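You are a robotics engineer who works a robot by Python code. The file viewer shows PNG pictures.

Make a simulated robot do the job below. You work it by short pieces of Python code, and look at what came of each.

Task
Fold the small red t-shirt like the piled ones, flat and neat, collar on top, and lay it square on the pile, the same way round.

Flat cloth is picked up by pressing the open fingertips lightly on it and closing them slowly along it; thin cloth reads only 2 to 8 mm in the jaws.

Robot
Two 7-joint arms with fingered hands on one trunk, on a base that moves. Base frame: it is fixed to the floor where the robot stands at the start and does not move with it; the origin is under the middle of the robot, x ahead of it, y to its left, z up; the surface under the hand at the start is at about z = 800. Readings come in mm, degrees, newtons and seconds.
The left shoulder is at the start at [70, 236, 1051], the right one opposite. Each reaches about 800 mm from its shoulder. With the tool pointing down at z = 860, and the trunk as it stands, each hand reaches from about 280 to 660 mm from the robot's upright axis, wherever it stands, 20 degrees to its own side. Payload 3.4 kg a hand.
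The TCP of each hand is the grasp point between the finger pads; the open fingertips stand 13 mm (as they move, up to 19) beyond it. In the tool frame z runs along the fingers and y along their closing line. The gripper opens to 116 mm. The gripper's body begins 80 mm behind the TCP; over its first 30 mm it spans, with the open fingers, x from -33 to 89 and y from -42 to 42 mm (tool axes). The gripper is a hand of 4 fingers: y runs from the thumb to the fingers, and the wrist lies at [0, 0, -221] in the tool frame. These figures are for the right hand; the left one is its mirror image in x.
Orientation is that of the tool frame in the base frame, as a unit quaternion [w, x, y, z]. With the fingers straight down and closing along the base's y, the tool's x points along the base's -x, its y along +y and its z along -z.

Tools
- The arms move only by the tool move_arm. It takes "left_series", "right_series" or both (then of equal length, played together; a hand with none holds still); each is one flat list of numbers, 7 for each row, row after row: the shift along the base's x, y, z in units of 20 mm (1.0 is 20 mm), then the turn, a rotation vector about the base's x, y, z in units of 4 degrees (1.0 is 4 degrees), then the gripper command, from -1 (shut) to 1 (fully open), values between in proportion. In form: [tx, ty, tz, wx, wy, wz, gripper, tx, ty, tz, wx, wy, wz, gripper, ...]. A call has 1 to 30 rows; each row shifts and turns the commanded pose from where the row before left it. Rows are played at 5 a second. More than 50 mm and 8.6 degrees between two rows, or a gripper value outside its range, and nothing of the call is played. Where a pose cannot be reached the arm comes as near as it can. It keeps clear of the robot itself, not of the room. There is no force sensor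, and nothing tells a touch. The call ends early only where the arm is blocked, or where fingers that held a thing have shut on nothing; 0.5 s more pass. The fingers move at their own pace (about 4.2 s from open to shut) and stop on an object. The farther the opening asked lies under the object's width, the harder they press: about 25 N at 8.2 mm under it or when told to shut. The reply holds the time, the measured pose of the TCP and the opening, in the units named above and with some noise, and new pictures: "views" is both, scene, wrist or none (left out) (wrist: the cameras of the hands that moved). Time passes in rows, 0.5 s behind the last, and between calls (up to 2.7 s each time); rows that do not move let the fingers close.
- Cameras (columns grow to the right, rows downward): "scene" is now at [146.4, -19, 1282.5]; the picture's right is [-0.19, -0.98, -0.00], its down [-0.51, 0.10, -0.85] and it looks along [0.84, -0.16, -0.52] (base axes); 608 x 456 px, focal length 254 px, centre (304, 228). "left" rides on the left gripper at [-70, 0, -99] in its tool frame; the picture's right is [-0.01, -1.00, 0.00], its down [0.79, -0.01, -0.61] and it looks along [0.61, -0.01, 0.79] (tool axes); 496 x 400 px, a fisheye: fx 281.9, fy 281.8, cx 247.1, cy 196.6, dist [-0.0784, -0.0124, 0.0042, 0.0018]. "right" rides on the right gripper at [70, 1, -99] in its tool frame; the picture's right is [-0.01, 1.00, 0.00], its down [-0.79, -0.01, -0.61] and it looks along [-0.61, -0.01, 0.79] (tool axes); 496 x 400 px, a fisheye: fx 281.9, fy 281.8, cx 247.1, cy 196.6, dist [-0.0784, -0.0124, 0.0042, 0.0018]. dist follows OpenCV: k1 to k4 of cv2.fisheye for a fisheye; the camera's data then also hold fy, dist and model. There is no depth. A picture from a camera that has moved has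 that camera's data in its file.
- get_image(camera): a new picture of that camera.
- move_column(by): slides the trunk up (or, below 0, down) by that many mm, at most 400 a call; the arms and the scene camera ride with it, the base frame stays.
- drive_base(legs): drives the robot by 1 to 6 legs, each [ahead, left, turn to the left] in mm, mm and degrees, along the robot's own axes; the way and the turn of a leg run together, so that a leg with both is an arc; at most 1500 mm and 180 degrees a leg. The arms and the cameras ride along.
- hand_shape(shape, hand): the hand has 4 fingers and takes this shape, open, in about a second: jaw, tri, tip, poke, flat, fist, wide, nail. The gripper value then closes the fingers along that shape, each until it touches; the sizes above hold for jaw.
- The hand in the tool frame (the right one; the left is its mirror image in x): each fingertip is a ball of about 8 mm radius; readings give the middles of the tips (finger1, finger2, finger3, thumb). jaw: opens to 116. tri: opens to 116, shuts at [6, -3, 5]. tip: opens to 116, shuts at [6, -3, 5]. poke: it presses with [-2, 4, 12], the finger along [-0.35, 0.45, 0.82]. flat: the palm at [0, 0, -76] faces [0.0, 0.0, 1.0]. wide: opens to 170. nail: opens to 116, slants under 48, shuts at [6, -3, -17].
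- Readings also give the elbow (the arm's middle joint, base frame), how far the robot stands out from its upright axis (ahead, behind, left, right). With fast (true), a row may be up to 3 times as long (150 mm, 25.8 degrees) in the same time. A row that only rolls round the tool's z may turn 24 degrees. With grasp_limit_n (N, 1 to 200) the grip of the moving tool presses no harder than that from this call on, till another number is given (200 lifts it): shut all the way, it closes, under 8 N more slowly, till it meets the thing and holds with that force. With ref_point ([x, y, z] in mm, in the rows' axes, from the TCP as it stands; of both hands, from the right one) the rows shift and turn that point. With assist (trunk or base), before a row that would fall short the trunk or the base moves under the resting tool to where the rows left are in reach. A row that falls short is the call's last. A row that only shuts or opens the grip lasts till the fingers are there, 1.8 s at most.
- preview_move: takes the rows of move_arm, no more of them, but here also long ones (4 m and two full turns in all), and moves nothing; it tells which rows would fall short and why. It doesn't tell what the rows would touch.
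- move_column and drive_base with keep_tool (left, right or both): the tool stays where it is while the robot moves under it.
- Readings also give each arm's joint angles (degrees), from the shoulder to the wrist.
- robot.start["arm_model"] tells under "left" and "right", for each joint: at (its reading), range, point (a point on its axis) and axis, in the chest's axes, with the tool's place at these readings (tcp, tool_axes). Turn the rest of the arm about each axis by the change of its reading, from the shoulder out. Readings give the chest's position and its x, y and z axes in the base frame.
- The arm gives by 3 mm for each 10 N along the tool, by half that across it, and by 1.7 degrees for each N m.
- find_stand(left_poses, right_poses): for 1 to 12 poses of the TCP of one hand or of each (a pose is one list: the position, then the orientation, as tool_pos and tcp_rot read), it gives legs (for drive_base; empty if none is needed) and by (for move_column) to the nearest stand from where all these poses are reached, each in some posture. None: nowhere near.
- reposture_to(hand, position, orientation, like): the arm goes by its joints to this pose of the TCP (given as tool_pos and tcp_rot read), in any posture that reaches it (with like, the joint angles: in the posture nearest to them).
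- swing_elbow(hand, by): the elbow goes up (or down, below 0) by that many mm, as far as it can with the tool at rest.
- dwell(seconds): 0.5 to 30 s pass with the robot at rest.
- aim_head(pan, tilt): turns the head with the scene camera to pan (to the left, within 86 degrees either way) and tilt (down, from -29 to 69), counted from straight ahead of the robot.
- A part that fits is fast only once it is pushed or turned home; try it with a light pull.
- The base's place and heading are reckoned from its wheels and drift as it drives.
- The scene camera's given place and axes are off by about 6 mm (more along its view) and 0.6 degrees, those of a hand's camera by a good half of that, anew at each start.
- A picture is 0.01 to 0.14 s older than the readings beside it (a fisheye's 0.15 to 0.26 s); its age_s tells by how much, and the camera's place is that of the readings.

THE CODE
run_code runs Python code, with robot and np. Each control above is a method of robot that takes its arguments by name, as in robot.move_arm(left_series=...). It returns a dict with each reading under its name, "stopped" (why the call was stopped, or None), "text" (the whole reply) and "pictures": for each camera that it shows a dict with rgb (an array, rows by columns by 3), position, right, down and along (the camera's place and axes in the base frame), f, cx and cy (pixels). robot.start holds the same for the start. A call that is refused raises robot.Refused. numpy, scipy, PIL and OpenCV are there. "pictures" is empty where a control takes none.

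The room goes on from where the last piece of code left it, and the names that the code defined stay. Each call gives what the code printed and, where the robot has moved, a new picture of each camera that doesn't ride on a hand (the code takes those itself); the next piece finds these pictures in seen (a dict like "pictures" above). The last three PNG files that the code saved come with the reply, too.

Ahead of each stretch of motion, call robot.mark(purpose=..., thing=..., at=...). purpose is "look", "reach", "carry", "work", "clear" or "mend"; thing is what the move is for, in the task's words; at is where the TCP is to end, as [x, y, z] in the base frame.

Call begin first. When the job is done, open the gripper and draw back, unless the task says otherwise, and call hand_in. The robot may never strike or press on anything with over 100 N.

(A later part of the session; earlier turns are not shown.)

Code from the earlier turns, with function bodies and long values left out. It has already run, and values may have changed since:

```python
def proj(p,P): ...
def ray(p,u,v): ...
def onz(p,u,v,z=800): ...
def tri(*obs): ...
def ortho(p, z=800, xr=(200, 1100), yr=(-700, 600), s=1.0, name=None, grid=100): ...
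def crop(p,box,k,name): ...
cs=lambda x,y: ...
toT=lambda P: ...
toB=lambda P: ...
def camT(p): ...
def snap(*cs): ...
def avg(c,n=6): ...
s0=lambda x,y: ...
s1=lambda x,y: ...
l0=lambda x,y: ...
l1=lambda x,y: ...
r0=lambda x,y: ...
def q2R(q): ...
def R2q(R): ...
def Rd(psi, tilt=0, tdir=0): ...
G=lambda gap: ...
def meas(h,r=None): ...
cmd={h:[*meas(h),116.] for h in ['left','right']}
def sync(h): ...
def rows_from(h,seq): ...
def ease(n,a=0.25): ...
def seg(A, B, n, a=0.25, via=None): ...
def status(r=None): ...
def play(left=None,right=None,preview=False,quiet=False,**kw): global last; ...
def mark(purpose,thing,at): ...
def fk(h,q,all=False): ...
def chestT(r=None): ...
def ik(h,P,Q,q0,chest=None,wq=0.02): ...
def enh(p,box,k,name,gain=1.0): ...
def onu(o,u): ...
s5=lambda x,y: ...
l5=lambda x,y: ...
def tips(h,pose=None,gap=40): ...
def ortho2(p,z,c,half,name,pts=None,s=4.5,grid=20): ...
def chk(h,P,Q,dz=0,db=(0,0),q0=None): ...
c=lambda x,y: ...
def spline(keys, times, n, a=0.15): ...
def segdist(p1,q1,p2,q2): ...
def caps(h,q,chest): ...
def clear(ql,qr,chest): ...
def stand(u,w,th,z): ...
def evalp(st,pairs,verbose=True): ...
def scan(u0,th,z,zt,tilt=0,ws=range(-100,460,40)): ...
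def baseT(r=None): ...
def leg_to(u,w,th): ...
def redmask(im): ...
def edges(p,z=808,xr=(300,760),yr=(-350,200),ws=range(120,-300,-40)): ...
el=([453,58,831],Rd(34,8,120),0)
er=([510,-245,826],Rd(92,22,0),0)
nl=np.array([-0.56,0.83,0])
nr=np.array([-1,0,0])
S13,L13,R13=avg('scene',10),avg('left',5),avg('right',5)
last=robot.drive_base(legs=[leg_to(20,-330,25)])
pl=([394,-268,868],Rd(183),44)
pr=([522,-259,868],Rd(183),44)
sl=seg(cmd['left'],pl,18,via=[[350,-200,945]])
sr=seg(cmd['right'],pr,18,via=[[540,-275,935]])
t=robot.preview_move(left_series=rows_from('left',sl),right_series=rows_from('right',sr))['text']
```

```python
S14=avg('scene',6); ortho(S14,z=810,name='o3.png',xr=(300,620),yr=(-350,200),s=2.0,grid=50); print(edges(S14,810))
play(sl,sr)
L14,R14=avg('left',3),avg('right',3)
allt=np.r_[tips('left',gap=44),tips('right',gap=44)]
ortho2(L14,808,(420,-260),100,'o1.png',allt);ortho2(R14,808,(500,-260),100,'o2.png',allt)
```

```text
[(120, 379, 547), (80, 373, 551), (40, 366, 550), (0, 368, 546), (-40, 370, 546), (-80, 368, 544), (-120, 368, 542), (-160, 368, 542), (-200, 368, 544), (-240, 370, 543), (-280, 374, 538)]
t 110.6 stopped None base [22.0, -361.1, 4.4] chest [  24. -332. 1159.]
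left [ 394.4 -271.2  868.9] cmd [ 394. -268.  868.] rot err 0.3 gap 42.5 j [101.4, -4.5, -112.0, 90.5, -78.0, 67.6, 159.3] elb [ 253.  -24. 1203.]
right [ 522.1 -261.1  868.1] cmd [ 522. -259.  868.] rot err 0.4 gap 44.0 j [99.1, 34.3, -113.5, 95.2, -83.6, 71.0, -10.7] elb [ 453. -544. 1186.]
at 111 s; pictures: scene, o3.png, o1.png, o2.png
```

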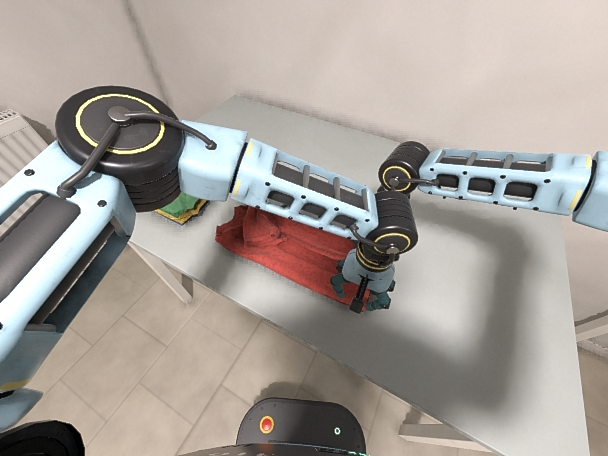

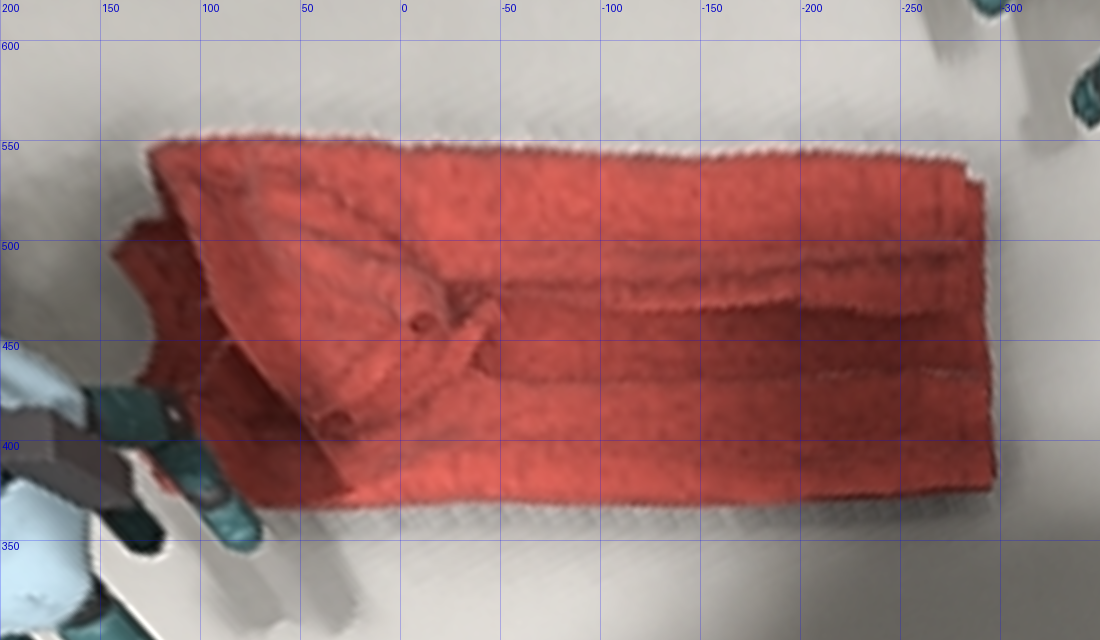

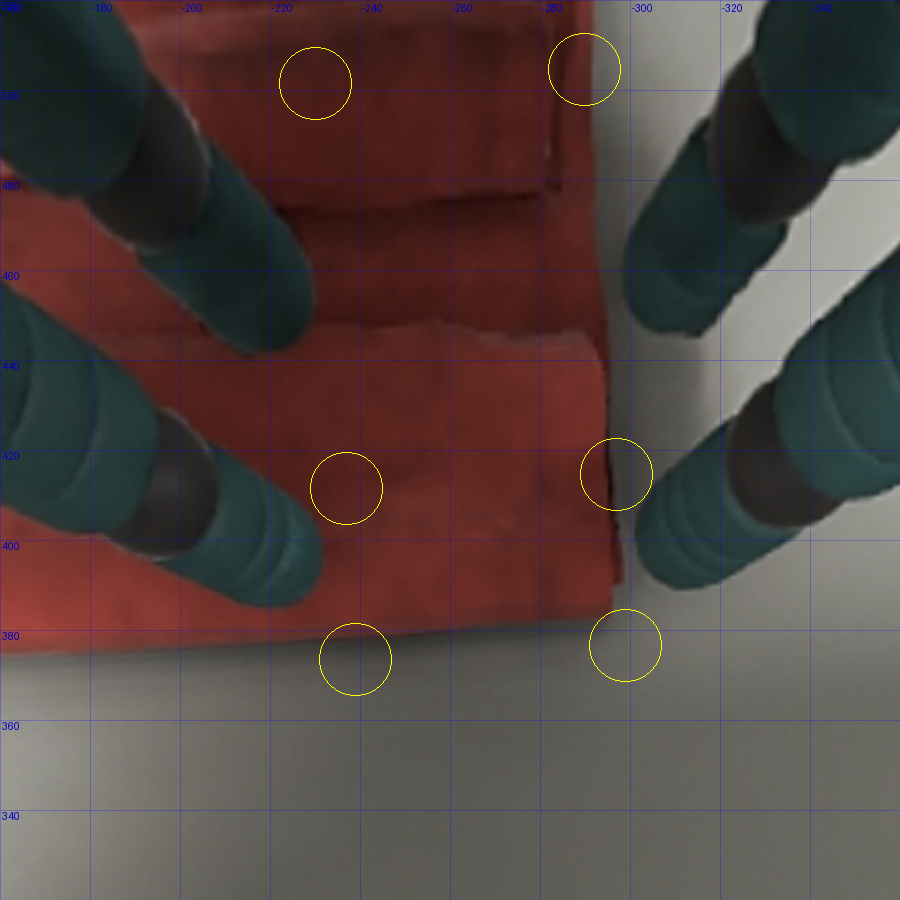

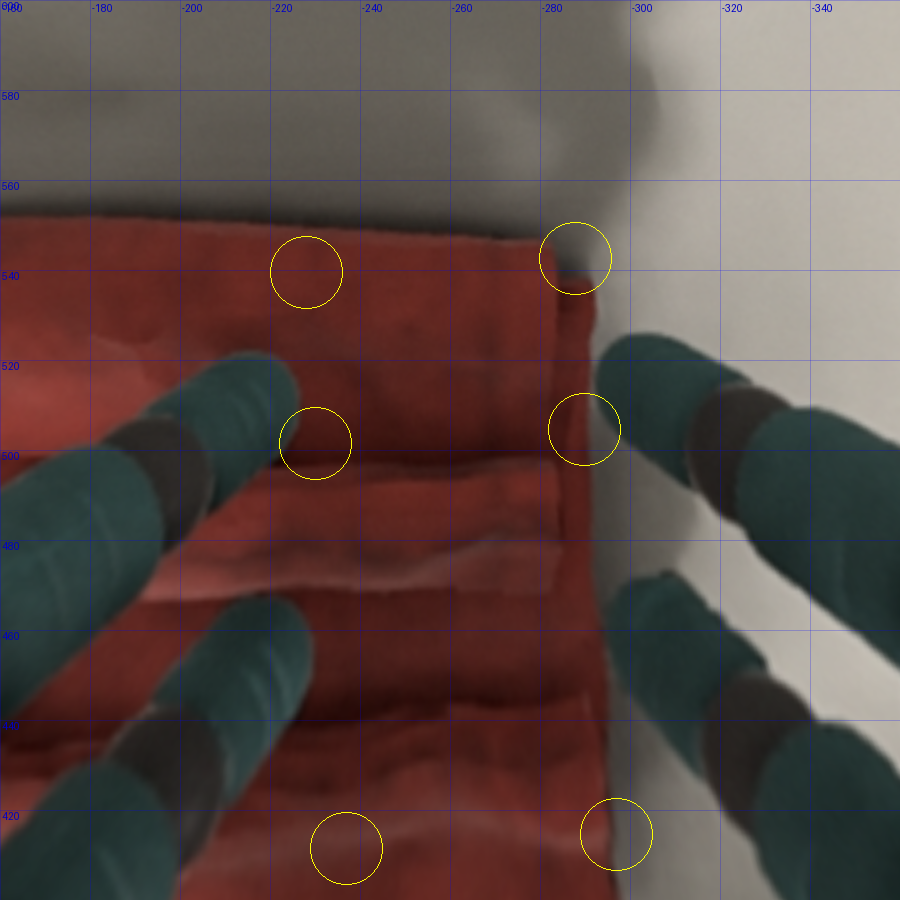

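```python
sync('left');sync('right')
gl=([403,-275,815],Rd(183,3,93),44); gr=([525,-269,815],Rd(183,3,93),44)
sl=seg(cmd['left'],gl,7,a=0.3,via=[[403,-275,850]]); sr=seg(cmd['right'],gr,7,a=0.3,via=[[525,-269,850]])
gs=[44,38,32,26,20,14,8,2,0,0,0,0]
sl+=[(gl[0],Rd(183,3+min(i,7)*0.6,93),g) for i,g in enumerate(gs)]; sr+=[(gr[0],Rd(183,3+min(i,7)*0.6,93),g) for i,g in enumerate(gs)]
t=robot.preview_move(left_series=rows_from('left',sl),right_series=rows_from('right',sr))['text'];print(t[:400])
if 'every row' in t:
    play(sl,sr)
    print(last['left_fingertips'],last['right_fingertips'])
    L6,R6=snap('left','right');enh(L6,(0,0,496,400),2,'c1.png',0.5);enh(R6,(0,0,496,400),2,'c2.png',0.5)
```

```text
every row is in reach
left fingertips at the last pose, as now bent (base frame): [[374.0, -455.0, 806.0], [410.0, -465.0, 806.0], [427.0, -410.0, 813.0], [392.0, -398.0, 814.0]]
right fingertips at the last pose, as now bent (base frame): [[527.0, -502.0, 807.0], [490.0, -491.0, 807.0], [507.0, -434.0, 814.0], [544.0, -445.0, 813.0]]
t 114.8 stopped None base [22.0, -361.1, 4.4] chest [  24. -333. 1156.]
left [ 402.9 -274.8  815.1] cmd [ 403. -275.  815.] rot err 0.5 gap 14.6 j [96.1, -14.0, -117.8, 79.7, -80.6, 69.2, 159.9] elb [ 263.  -66. 1170.]
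right [ 525.1 -269.1  815.8] cmd [ 525. -269.  815.] rot err 0.4 gap 13.1 j [94.8, 38.6, -117.3, 97.0, -87.8, 58.5, -12.3] elb [ 451. -565. 1162.]
[[-18.6, 4.4, 0.7], [19.1, 10.0, 2.1], [19.7, -9.2, 2.4], [-17.9, -10.1, 2.2]] [[19.3, 0.9, -1.5], [-19.2, 8.6, 2.4], [-18.9, -8.9, 2.4], [19.2, -8.1, 1.9]]
at 115 s; pictures: scene, c1.png, c2.png
```

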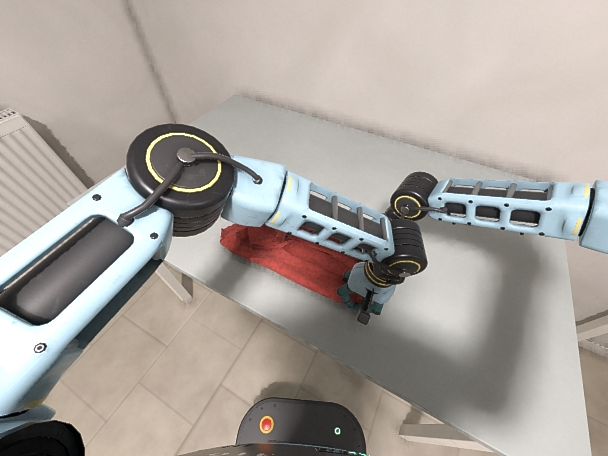

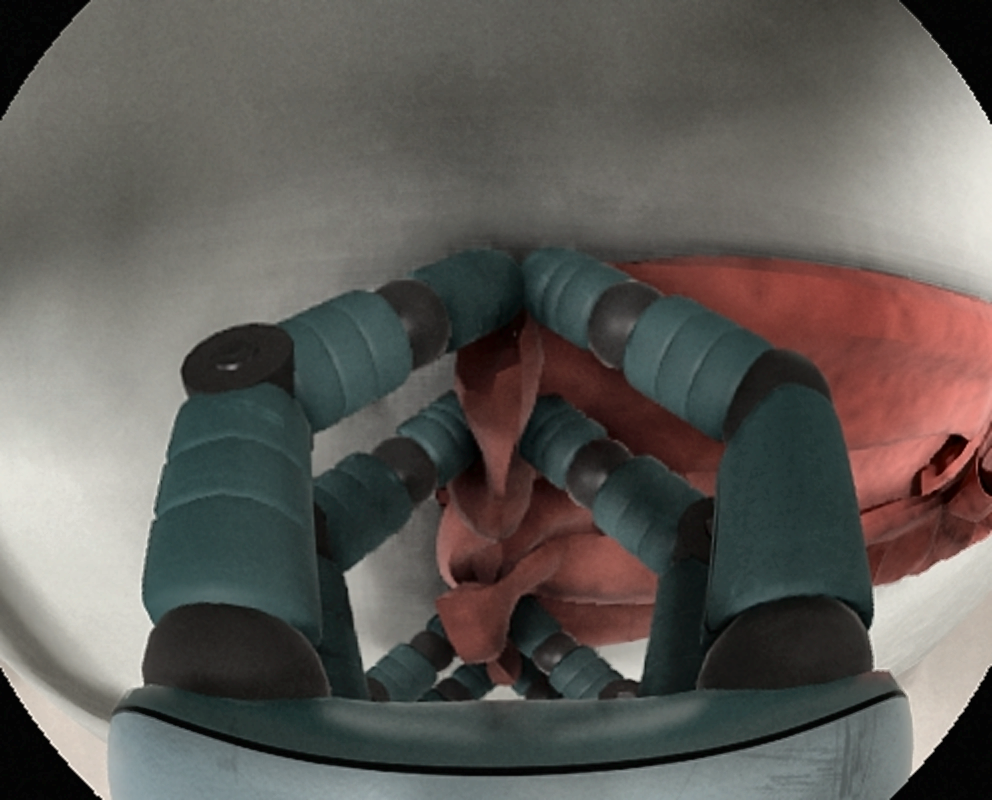

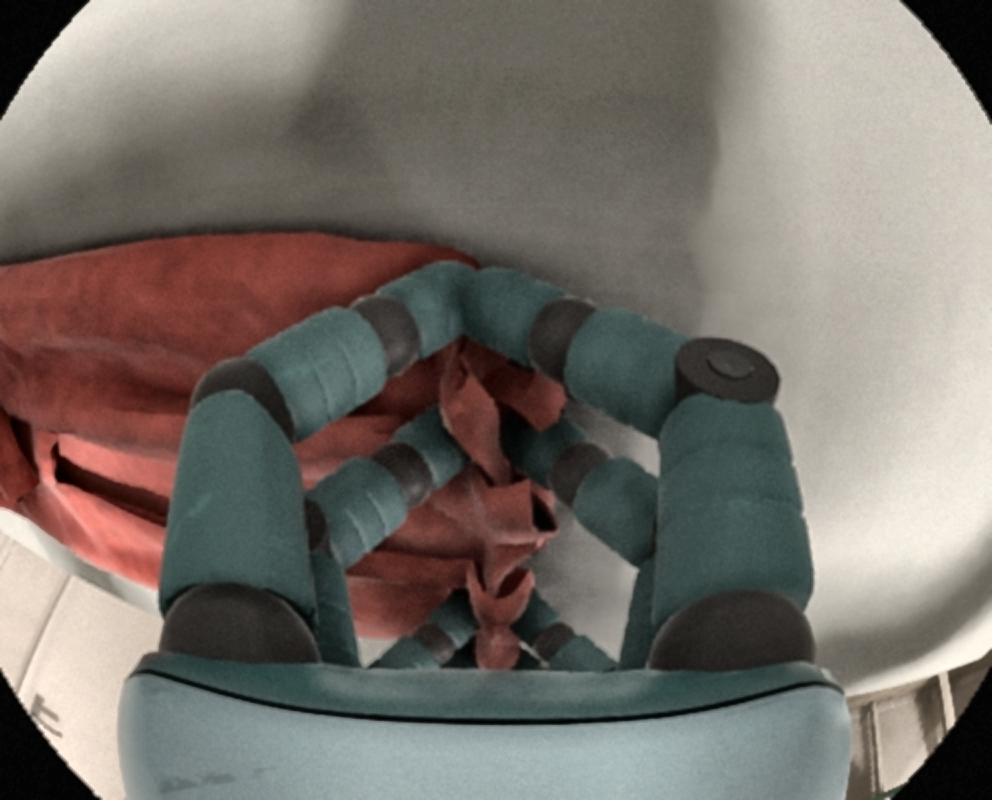

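```python
mark('work','red t-shirt, fold the hem up to the shoulders',[457,105,835])
el=([402,-205,895],Rd(183,0,93),0); er=([526,-199,895],Rd(183,0,93),0)
sl=seg(cmd['left'],el,9,via=[[403,-262,865]]); sr=seg(cmd['right'],er,9,via=[[525,-256,865]])
play(sl,sr)
print(last['left_fingertips'],last['right_fingertips'])
L6,R6,S6=avg('left',3),avg('right',3),avg('scene',4);enh(L6,(0,0,496,400),2,'c1.png',0.5);enh(R6,(0,0,496,400),2,'c2.png',0.5);enh(S6,(200,180,420,340),5,'c3.png',0.5)
```

```text
t 117.2 stopped None base [22.0, -361.1, 4.4] chest [  24. -331. 1156.]
left [ 401.5 -203.7  894.9] cmd [ 402. -205.  895.] rot err 0.4 gap 14.5 j [105.2, 7.6, -111.6, 96.7, -76.7, 69.5, 153.5] elb [ 230.   28. 1218.]
right [ 526.1 -198.4  894.8] cmd [ 526. -199.  895.] rot err 0.4 gap 12.9 j [100.2, 22.3, -110.7, 83.4, -78.9, 74.5, -11.3] elb [ 451. -486. 1193.]
[[-18.6, 4.4, 0.7], [19.1, 10.0, 2.1], [19.7, -9.2, 2.4], [-17.9, -10.1, 2.2]] [[19.3, 0.9, -1.5], [-19.2, 8.6, 2.4], [-18.9, -8.9, 2.4], [19.2, -8.1, 1.9]]
at 117 s; pictures: scene, c1.png, c2.png, c3.png
```

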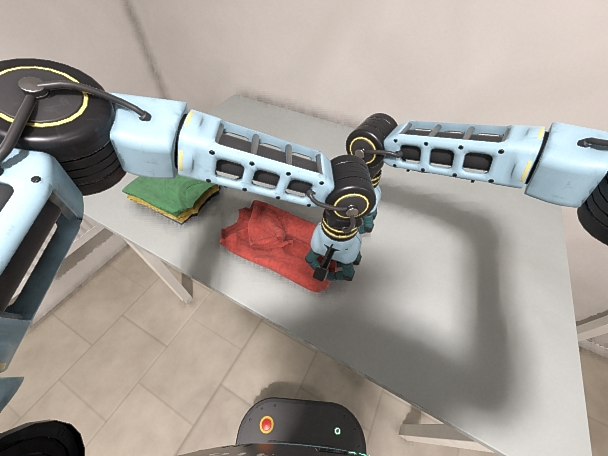

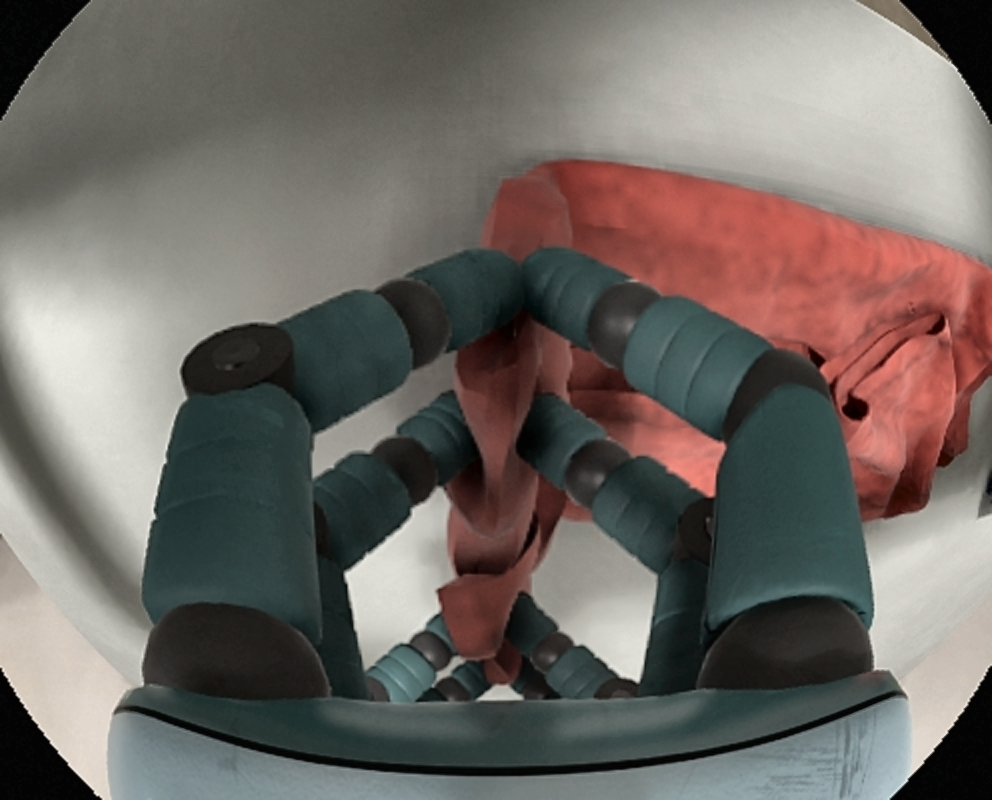

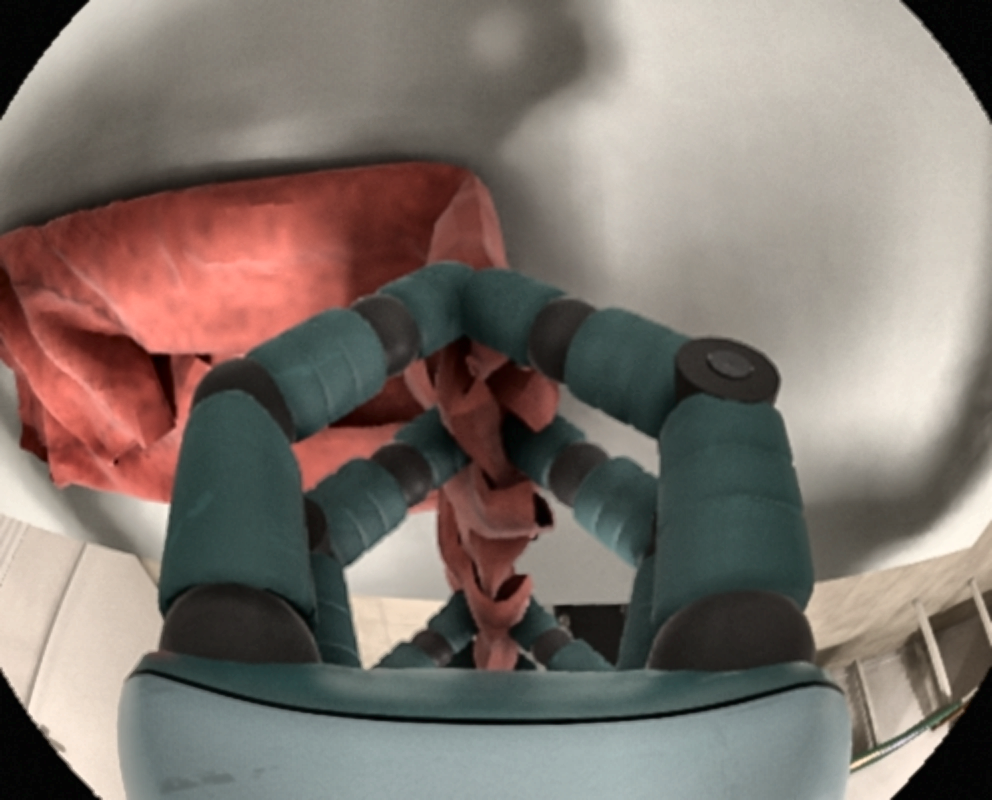

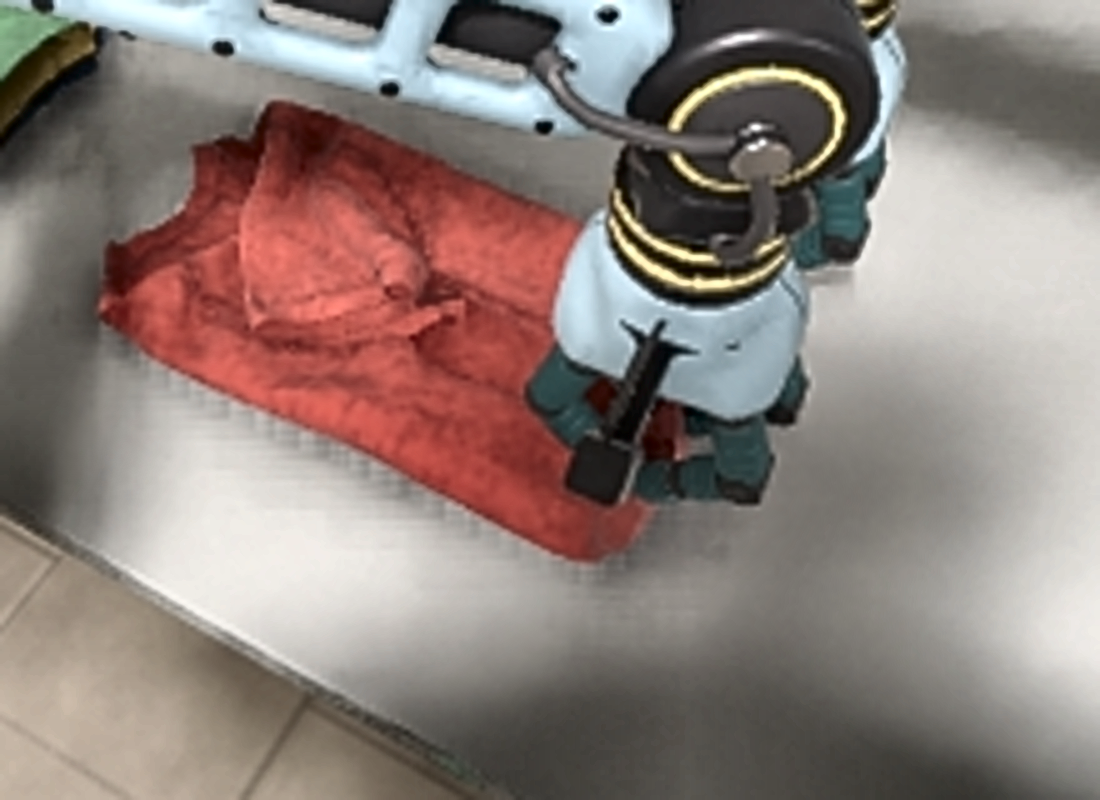

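```python
u0,w0,t0=baseT()
last=robot.drive_base(legs=[leg_to(u0-3,w0+225,t0)])
sync('left');sync('right');status();print(baseT())
L15,R15,S15=avg('left',3),avg('right',3),avg('scene',6);enh(L15,(0,0,496,400),2,'c1.png',0.5);enh(R15,(0,0,496,400),2,'c2.png',0.5)
ortho(S15,z=810,name='o3.png',xr=(300,620),yr=(-250,300),s=2.0,grid=50)
```

```text
t 119.2 stopped None base [92.7, -146.5, 3.9] chest [  21. -111. 1156.]
left [398.6  16.4 895.6] cmd [398.6  16.4 895.6] rot err 0.0 gap 14.5 j [105.1, 7.6, -111.5, 96.7, -76.6, 69.5, 152.9] elb [ 228.  253. 1218.]
right [523.1  21.3 895.2] cmd [523.1  21.3 895.2] rot err 0.0 gap 12.9 j [100.2, 22.4, -110.7, 83.5, -78.9, 74.5, -11.3] elb [ 447. -264. 1193.]
(np.float64(16.908013420858115), np.float64(-109.5490715714199), 23.7)
at 119 s; pictures: scene, c1.png, c2.png, o3.png
```

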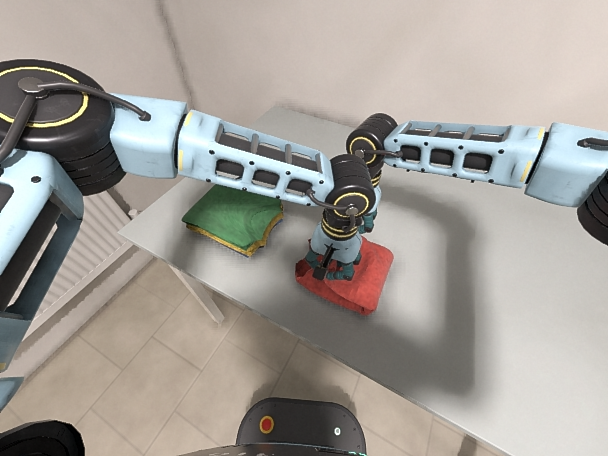

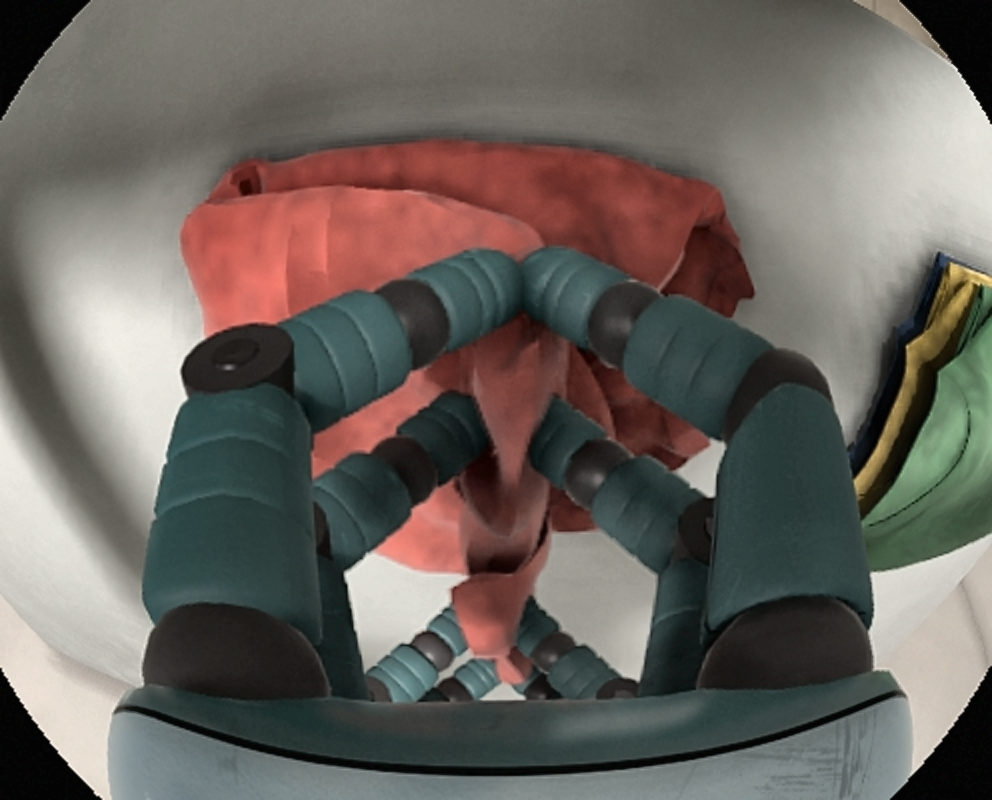

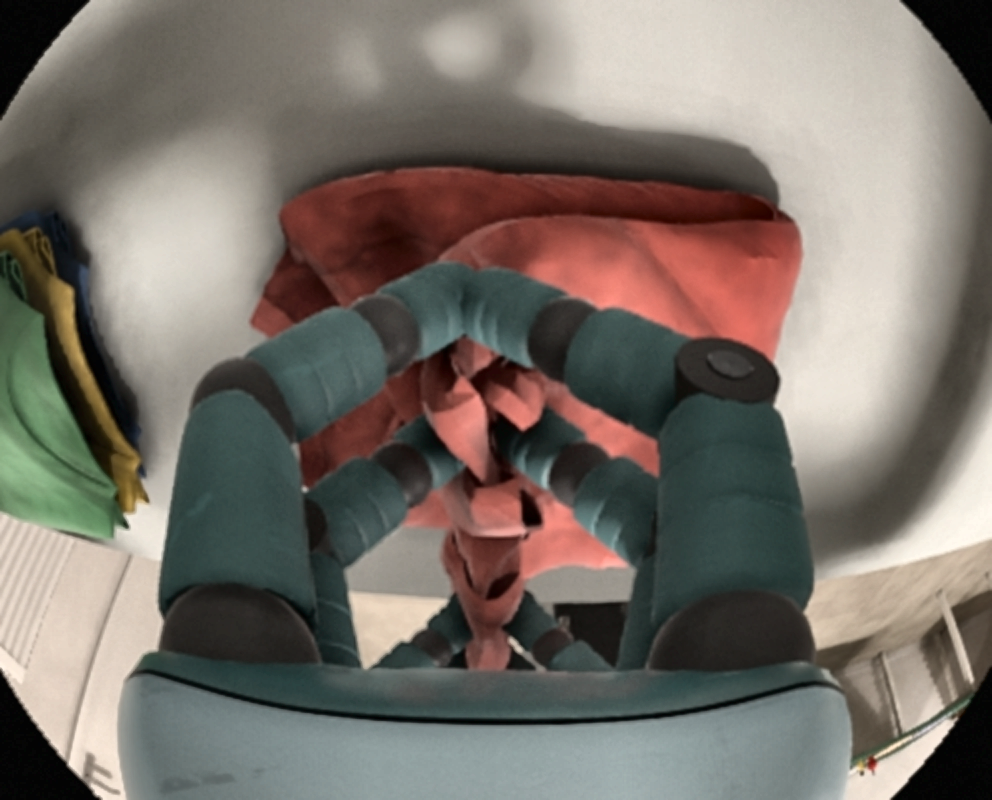

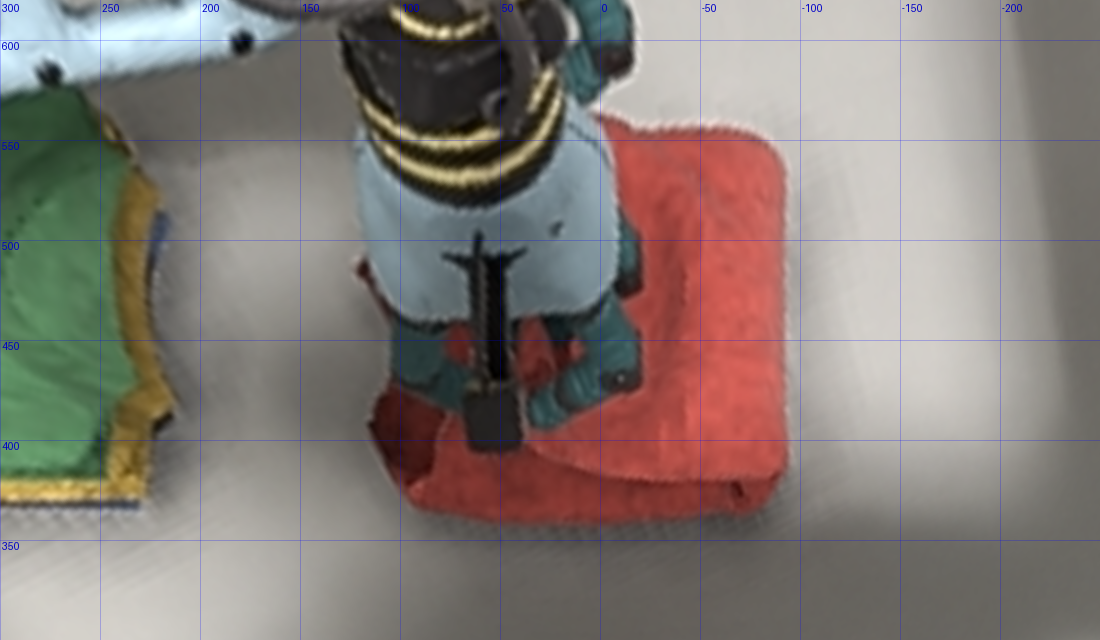

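```python
ortho(L15,z=812,name='o1.png',xr=(330,600),yr=(-140,180),s=3.2,grid=20)
ortho(R15,z=812,name='o2.png',xr=(330,600),yr=(-140,180),s=3.2,grid=20)
enh(S15,(280,225,410,330),8,'c3.png',0.5)
```

```text
at 119 s; pictures: o1.png, o2.png, c3.png
```

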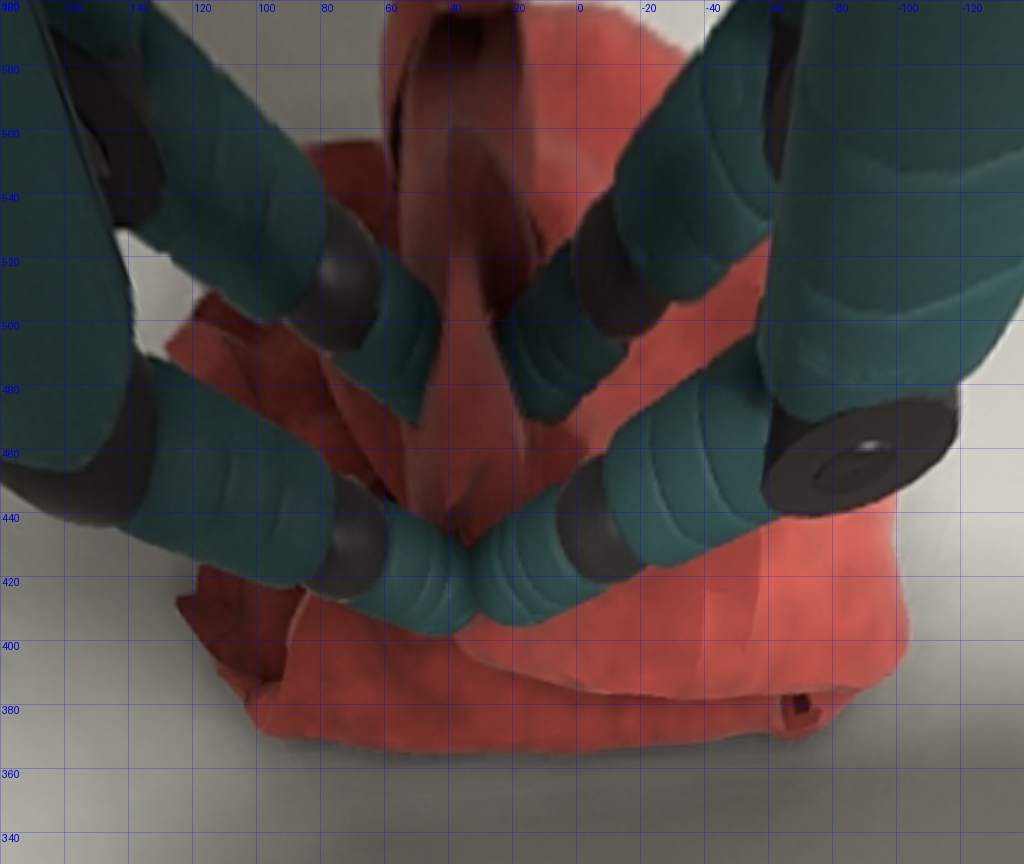

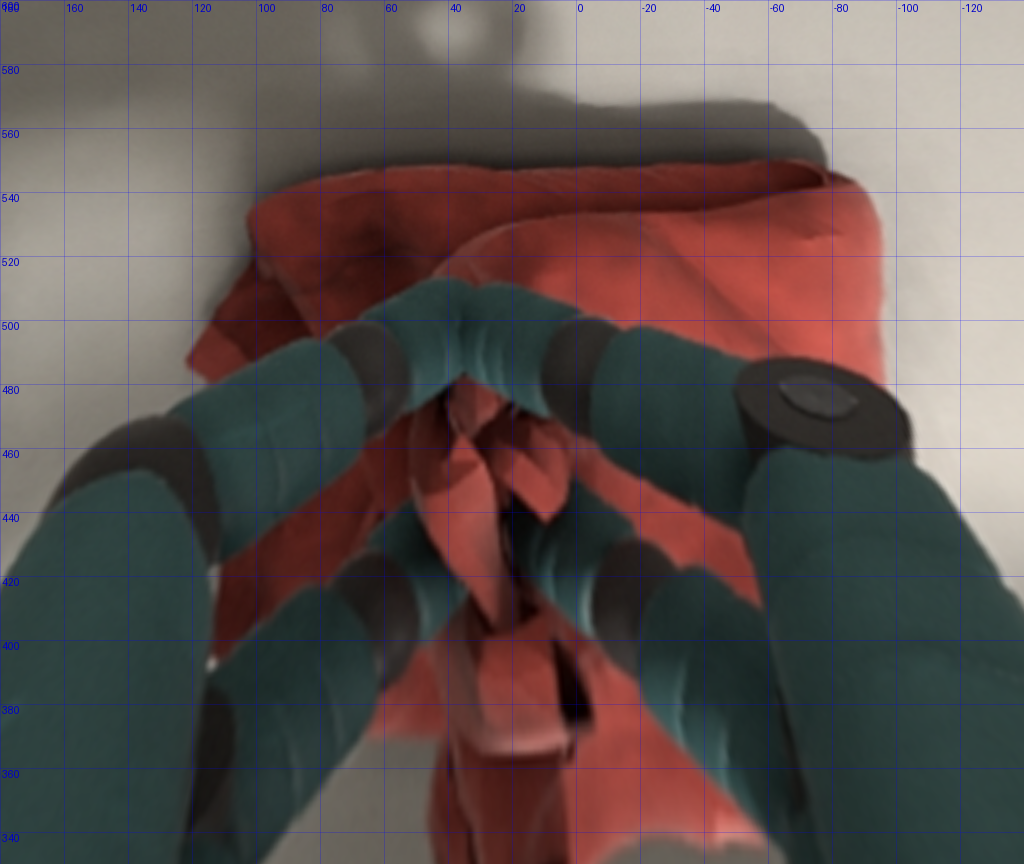

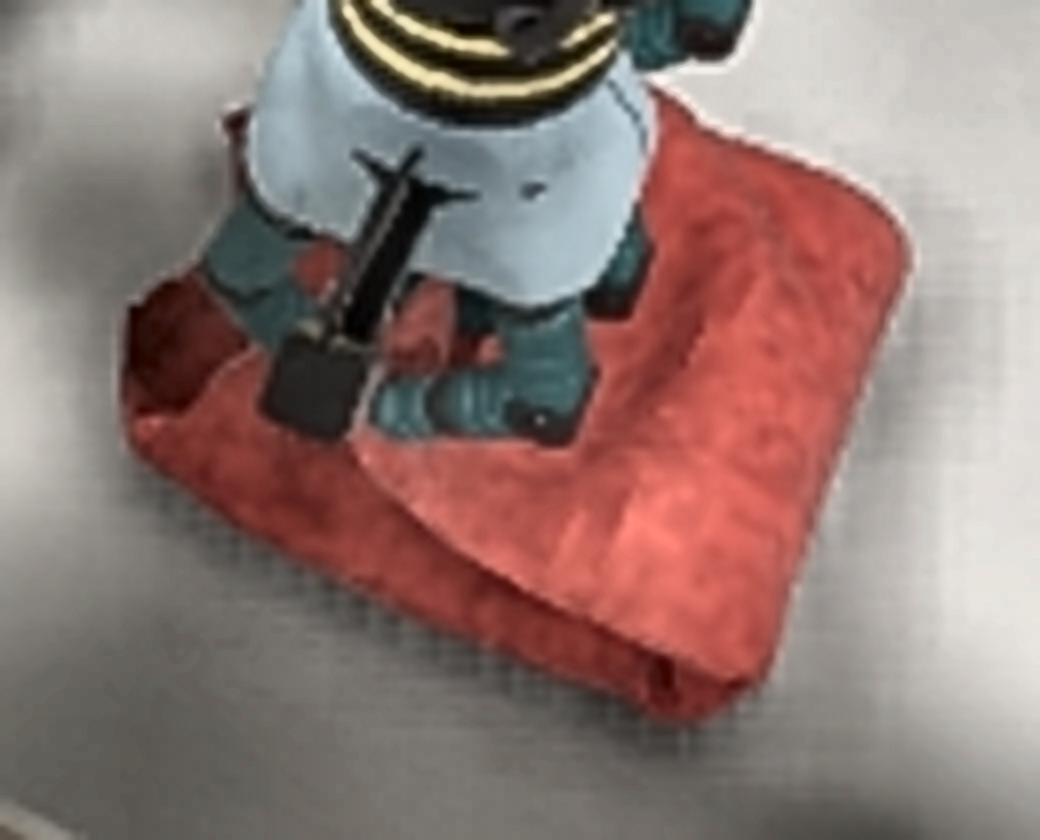

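```python
el=([395,74,845],Rd(180,35,-90),0); er=([519,75,845],Rd(180,35,-90),0)
sl=seg(cmd['left'],el,10,via=[[396,60,885]]); sr=seg(cmd['right'],er,10,via=[[520,62,885]])
t=robot.preview_move(left_series=rows_from('left',sl),right_series=rows_from('right',sr))['text'];print(t[:300])
if 'every row' in t:
    play(sl,sr)
    L16,R16,S16=avg('left',3),avg('right',3),avg('scene',6);enh(L16,(0,0,496,400),2,'c1.png',0.5);enh(R16,(0,0,496,400),2,'c2.png',0.5)
    ortho(S16,z=815,name='o3.png',xr=(300,620),yr=(-200,300),s=2.2,grid=50)
```

```text
right hand would fall short: row 7, 8, 9 (row 7: joint 2 at its end (1 is at the shoulder); short by 3.0 mm and 1.0 degrees; no clear posture reaches the last pose from here; it does with the base 71.0 mm ahead and 71.0 to the left; it does with the tool turned by [28.0, -10.0, 0.0] degrees about th
at 119 s; pictures: scene
```

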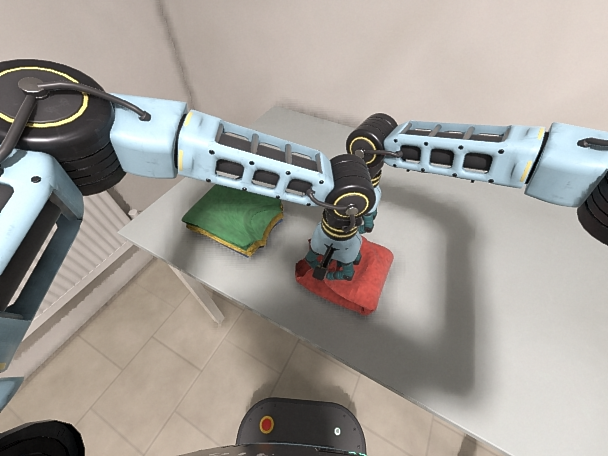

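```python
u0,w0,t0=baseT()
last=robot.drive_base(legs=[leg_to(u0,w0+105,t0+1)],keep_tool='both')
sync('left');sync('right');status();print(baseT())
sl=seg(cmd['left'],el,10,via=[[396,60,885]]); sr=seg(cmd['right'],er,10,via=[[520,62,885]])
t=robot.preview_move(left_series=rows_from('left',sl),right_series=rows_from('right',sr))['text'];print(t[:300])
L16,R16=avg('left',3),avg('right',3)
ortho(L16,z=812,name='o1.png',xr=(330,600),yr=(-140,180),s=3.2,grid=20)
ortho(R16,z=812,name='o2.png',xr=(330,600),yr=(-140,180),s=3.2,grid=20)
```

```text
t 122.4 stopped None base [128.5, -48.6, 5.0] chest [  23.   -6. 1156.]
left [400.5  16.8 895.3] cmd [400.5  16.8 895.3] rot err 0.0 gap 14.5 j [102.5, -11.9, -107.6, 82.9, -74.4, 71.8, 158.6] elb [ 252.  271. 1205.]
right [525.2  22.1 894.4] cmd [525.2  22.1 894.4] rot err 0.0 gap 12.9 j [104.3, 45.1, -114.1, 104.0, -84.2, 74.2, -12.0] elb [ 444. -262. 1197.]
(np.float64(17.42910255740536), np.float64(-5.310026746019804), 24.8)
every row is in reach
left fingertips at the last pose, as now bent (base frame): [[492.0, -99.0, 847.0], [525.0, -117.0, 849.0], [531.0, -103.0, 838.0], [496.0, -89.0, 837.0]]
right fingertips at the last pose, as now bent (base frame): [[646.0, -149.0, 847.0], [607.0, -145.0, 849.0], [612.0, -131.
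at 122 s; pictures: scene, o1.png, o2.png
```

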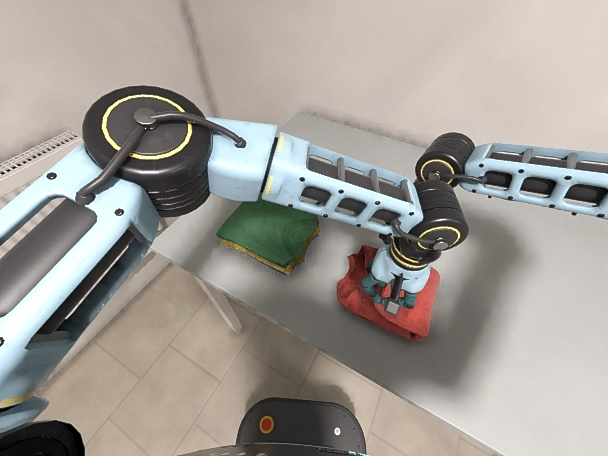

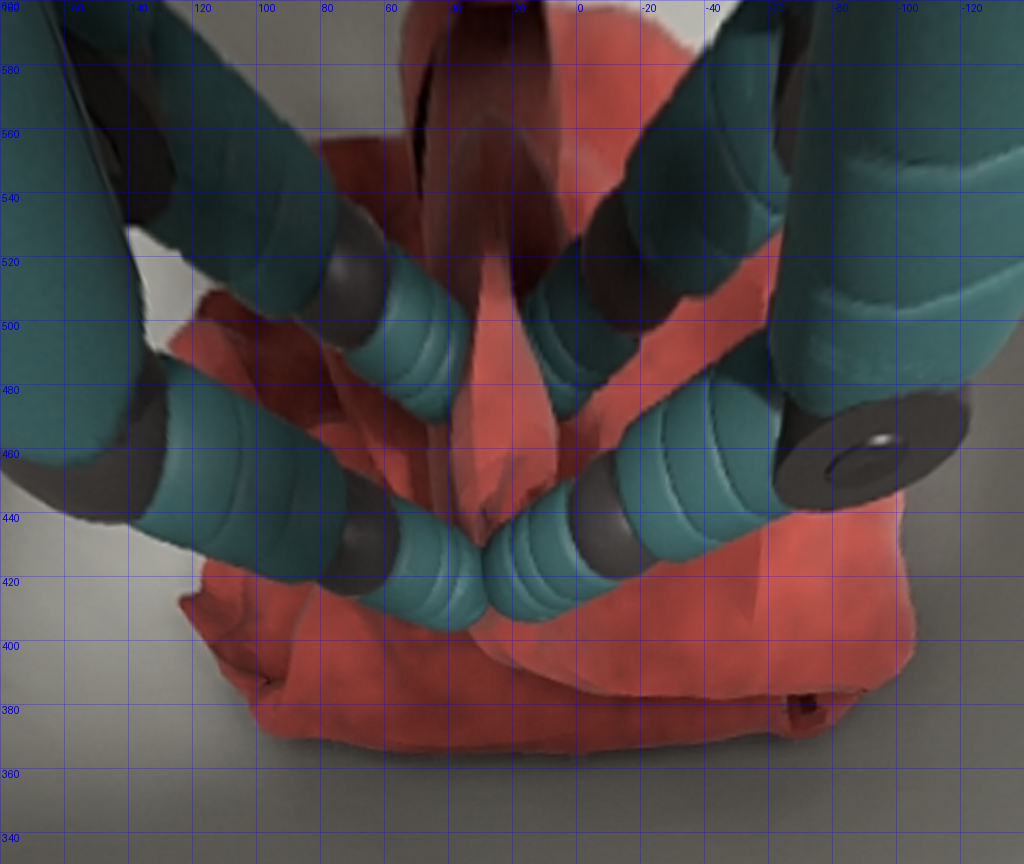

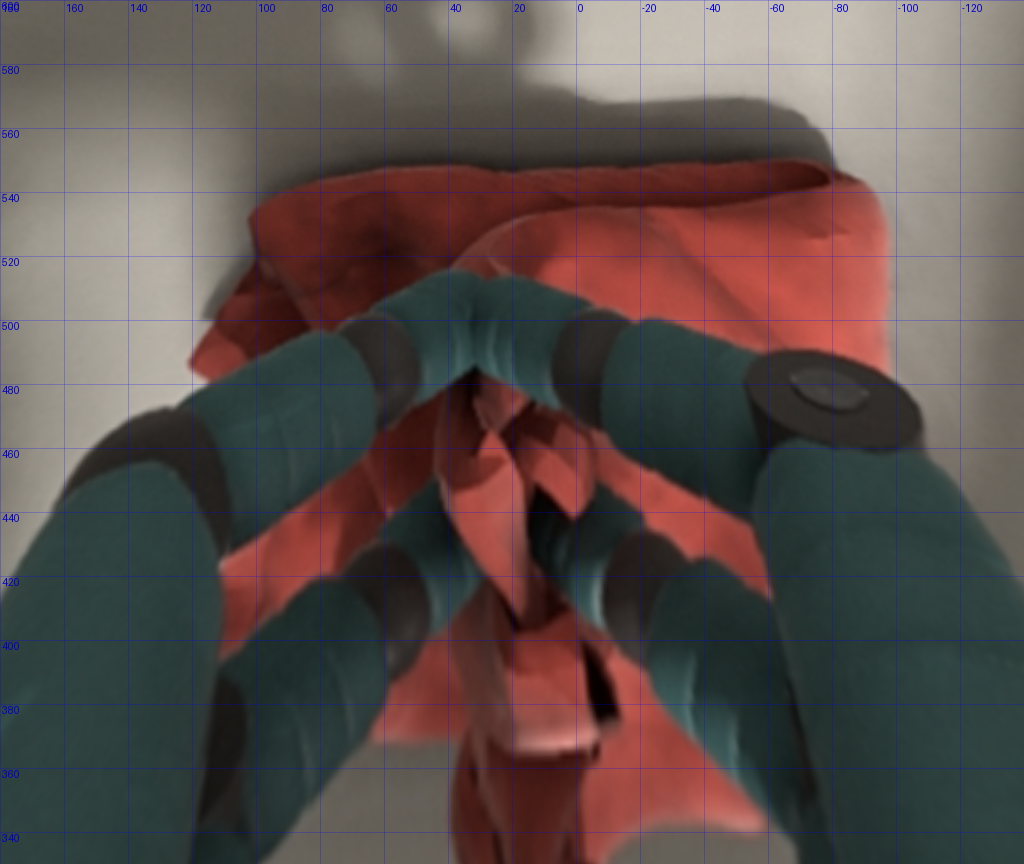

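```python
play(sl,sr)
L16,R16,S16=avg('left',3),avg('right',3),avg('scene',6);enh(L16,(0,0,496,400),2,'c1.png',0.5);enh(R16,(0,0,496,400),2,'c2.png',0.5)
ortho(S16,z=815,name='o3.png',xr=(300,620),yr=(-200,300),s=2.2,grid=50)
```

```text
t 125.6 stopped None base [128.5, -48.6, 5.0] chest [  22.   -4. 1156.]
left [395.1  74.1 845.4] cmd [395.  74. 845.] rot err 0.2 gap 11.7 j [82.5, 20.8, -104.0, 95.8, -71.3, 48.6, 128.4] elb [ 192.  413. 1115.]
right [519.9  74.7 844.7] cmd [519.  75. 845.] rot err 0.2 gap 12.6 j [91.4, 2.9, -120.5, 59.2, -79.8, 99.0, -12.1] elb [ 426.  -65. 1148.]
at 127 s; pictures: scene, c1.png, c2.png, o3.png
```

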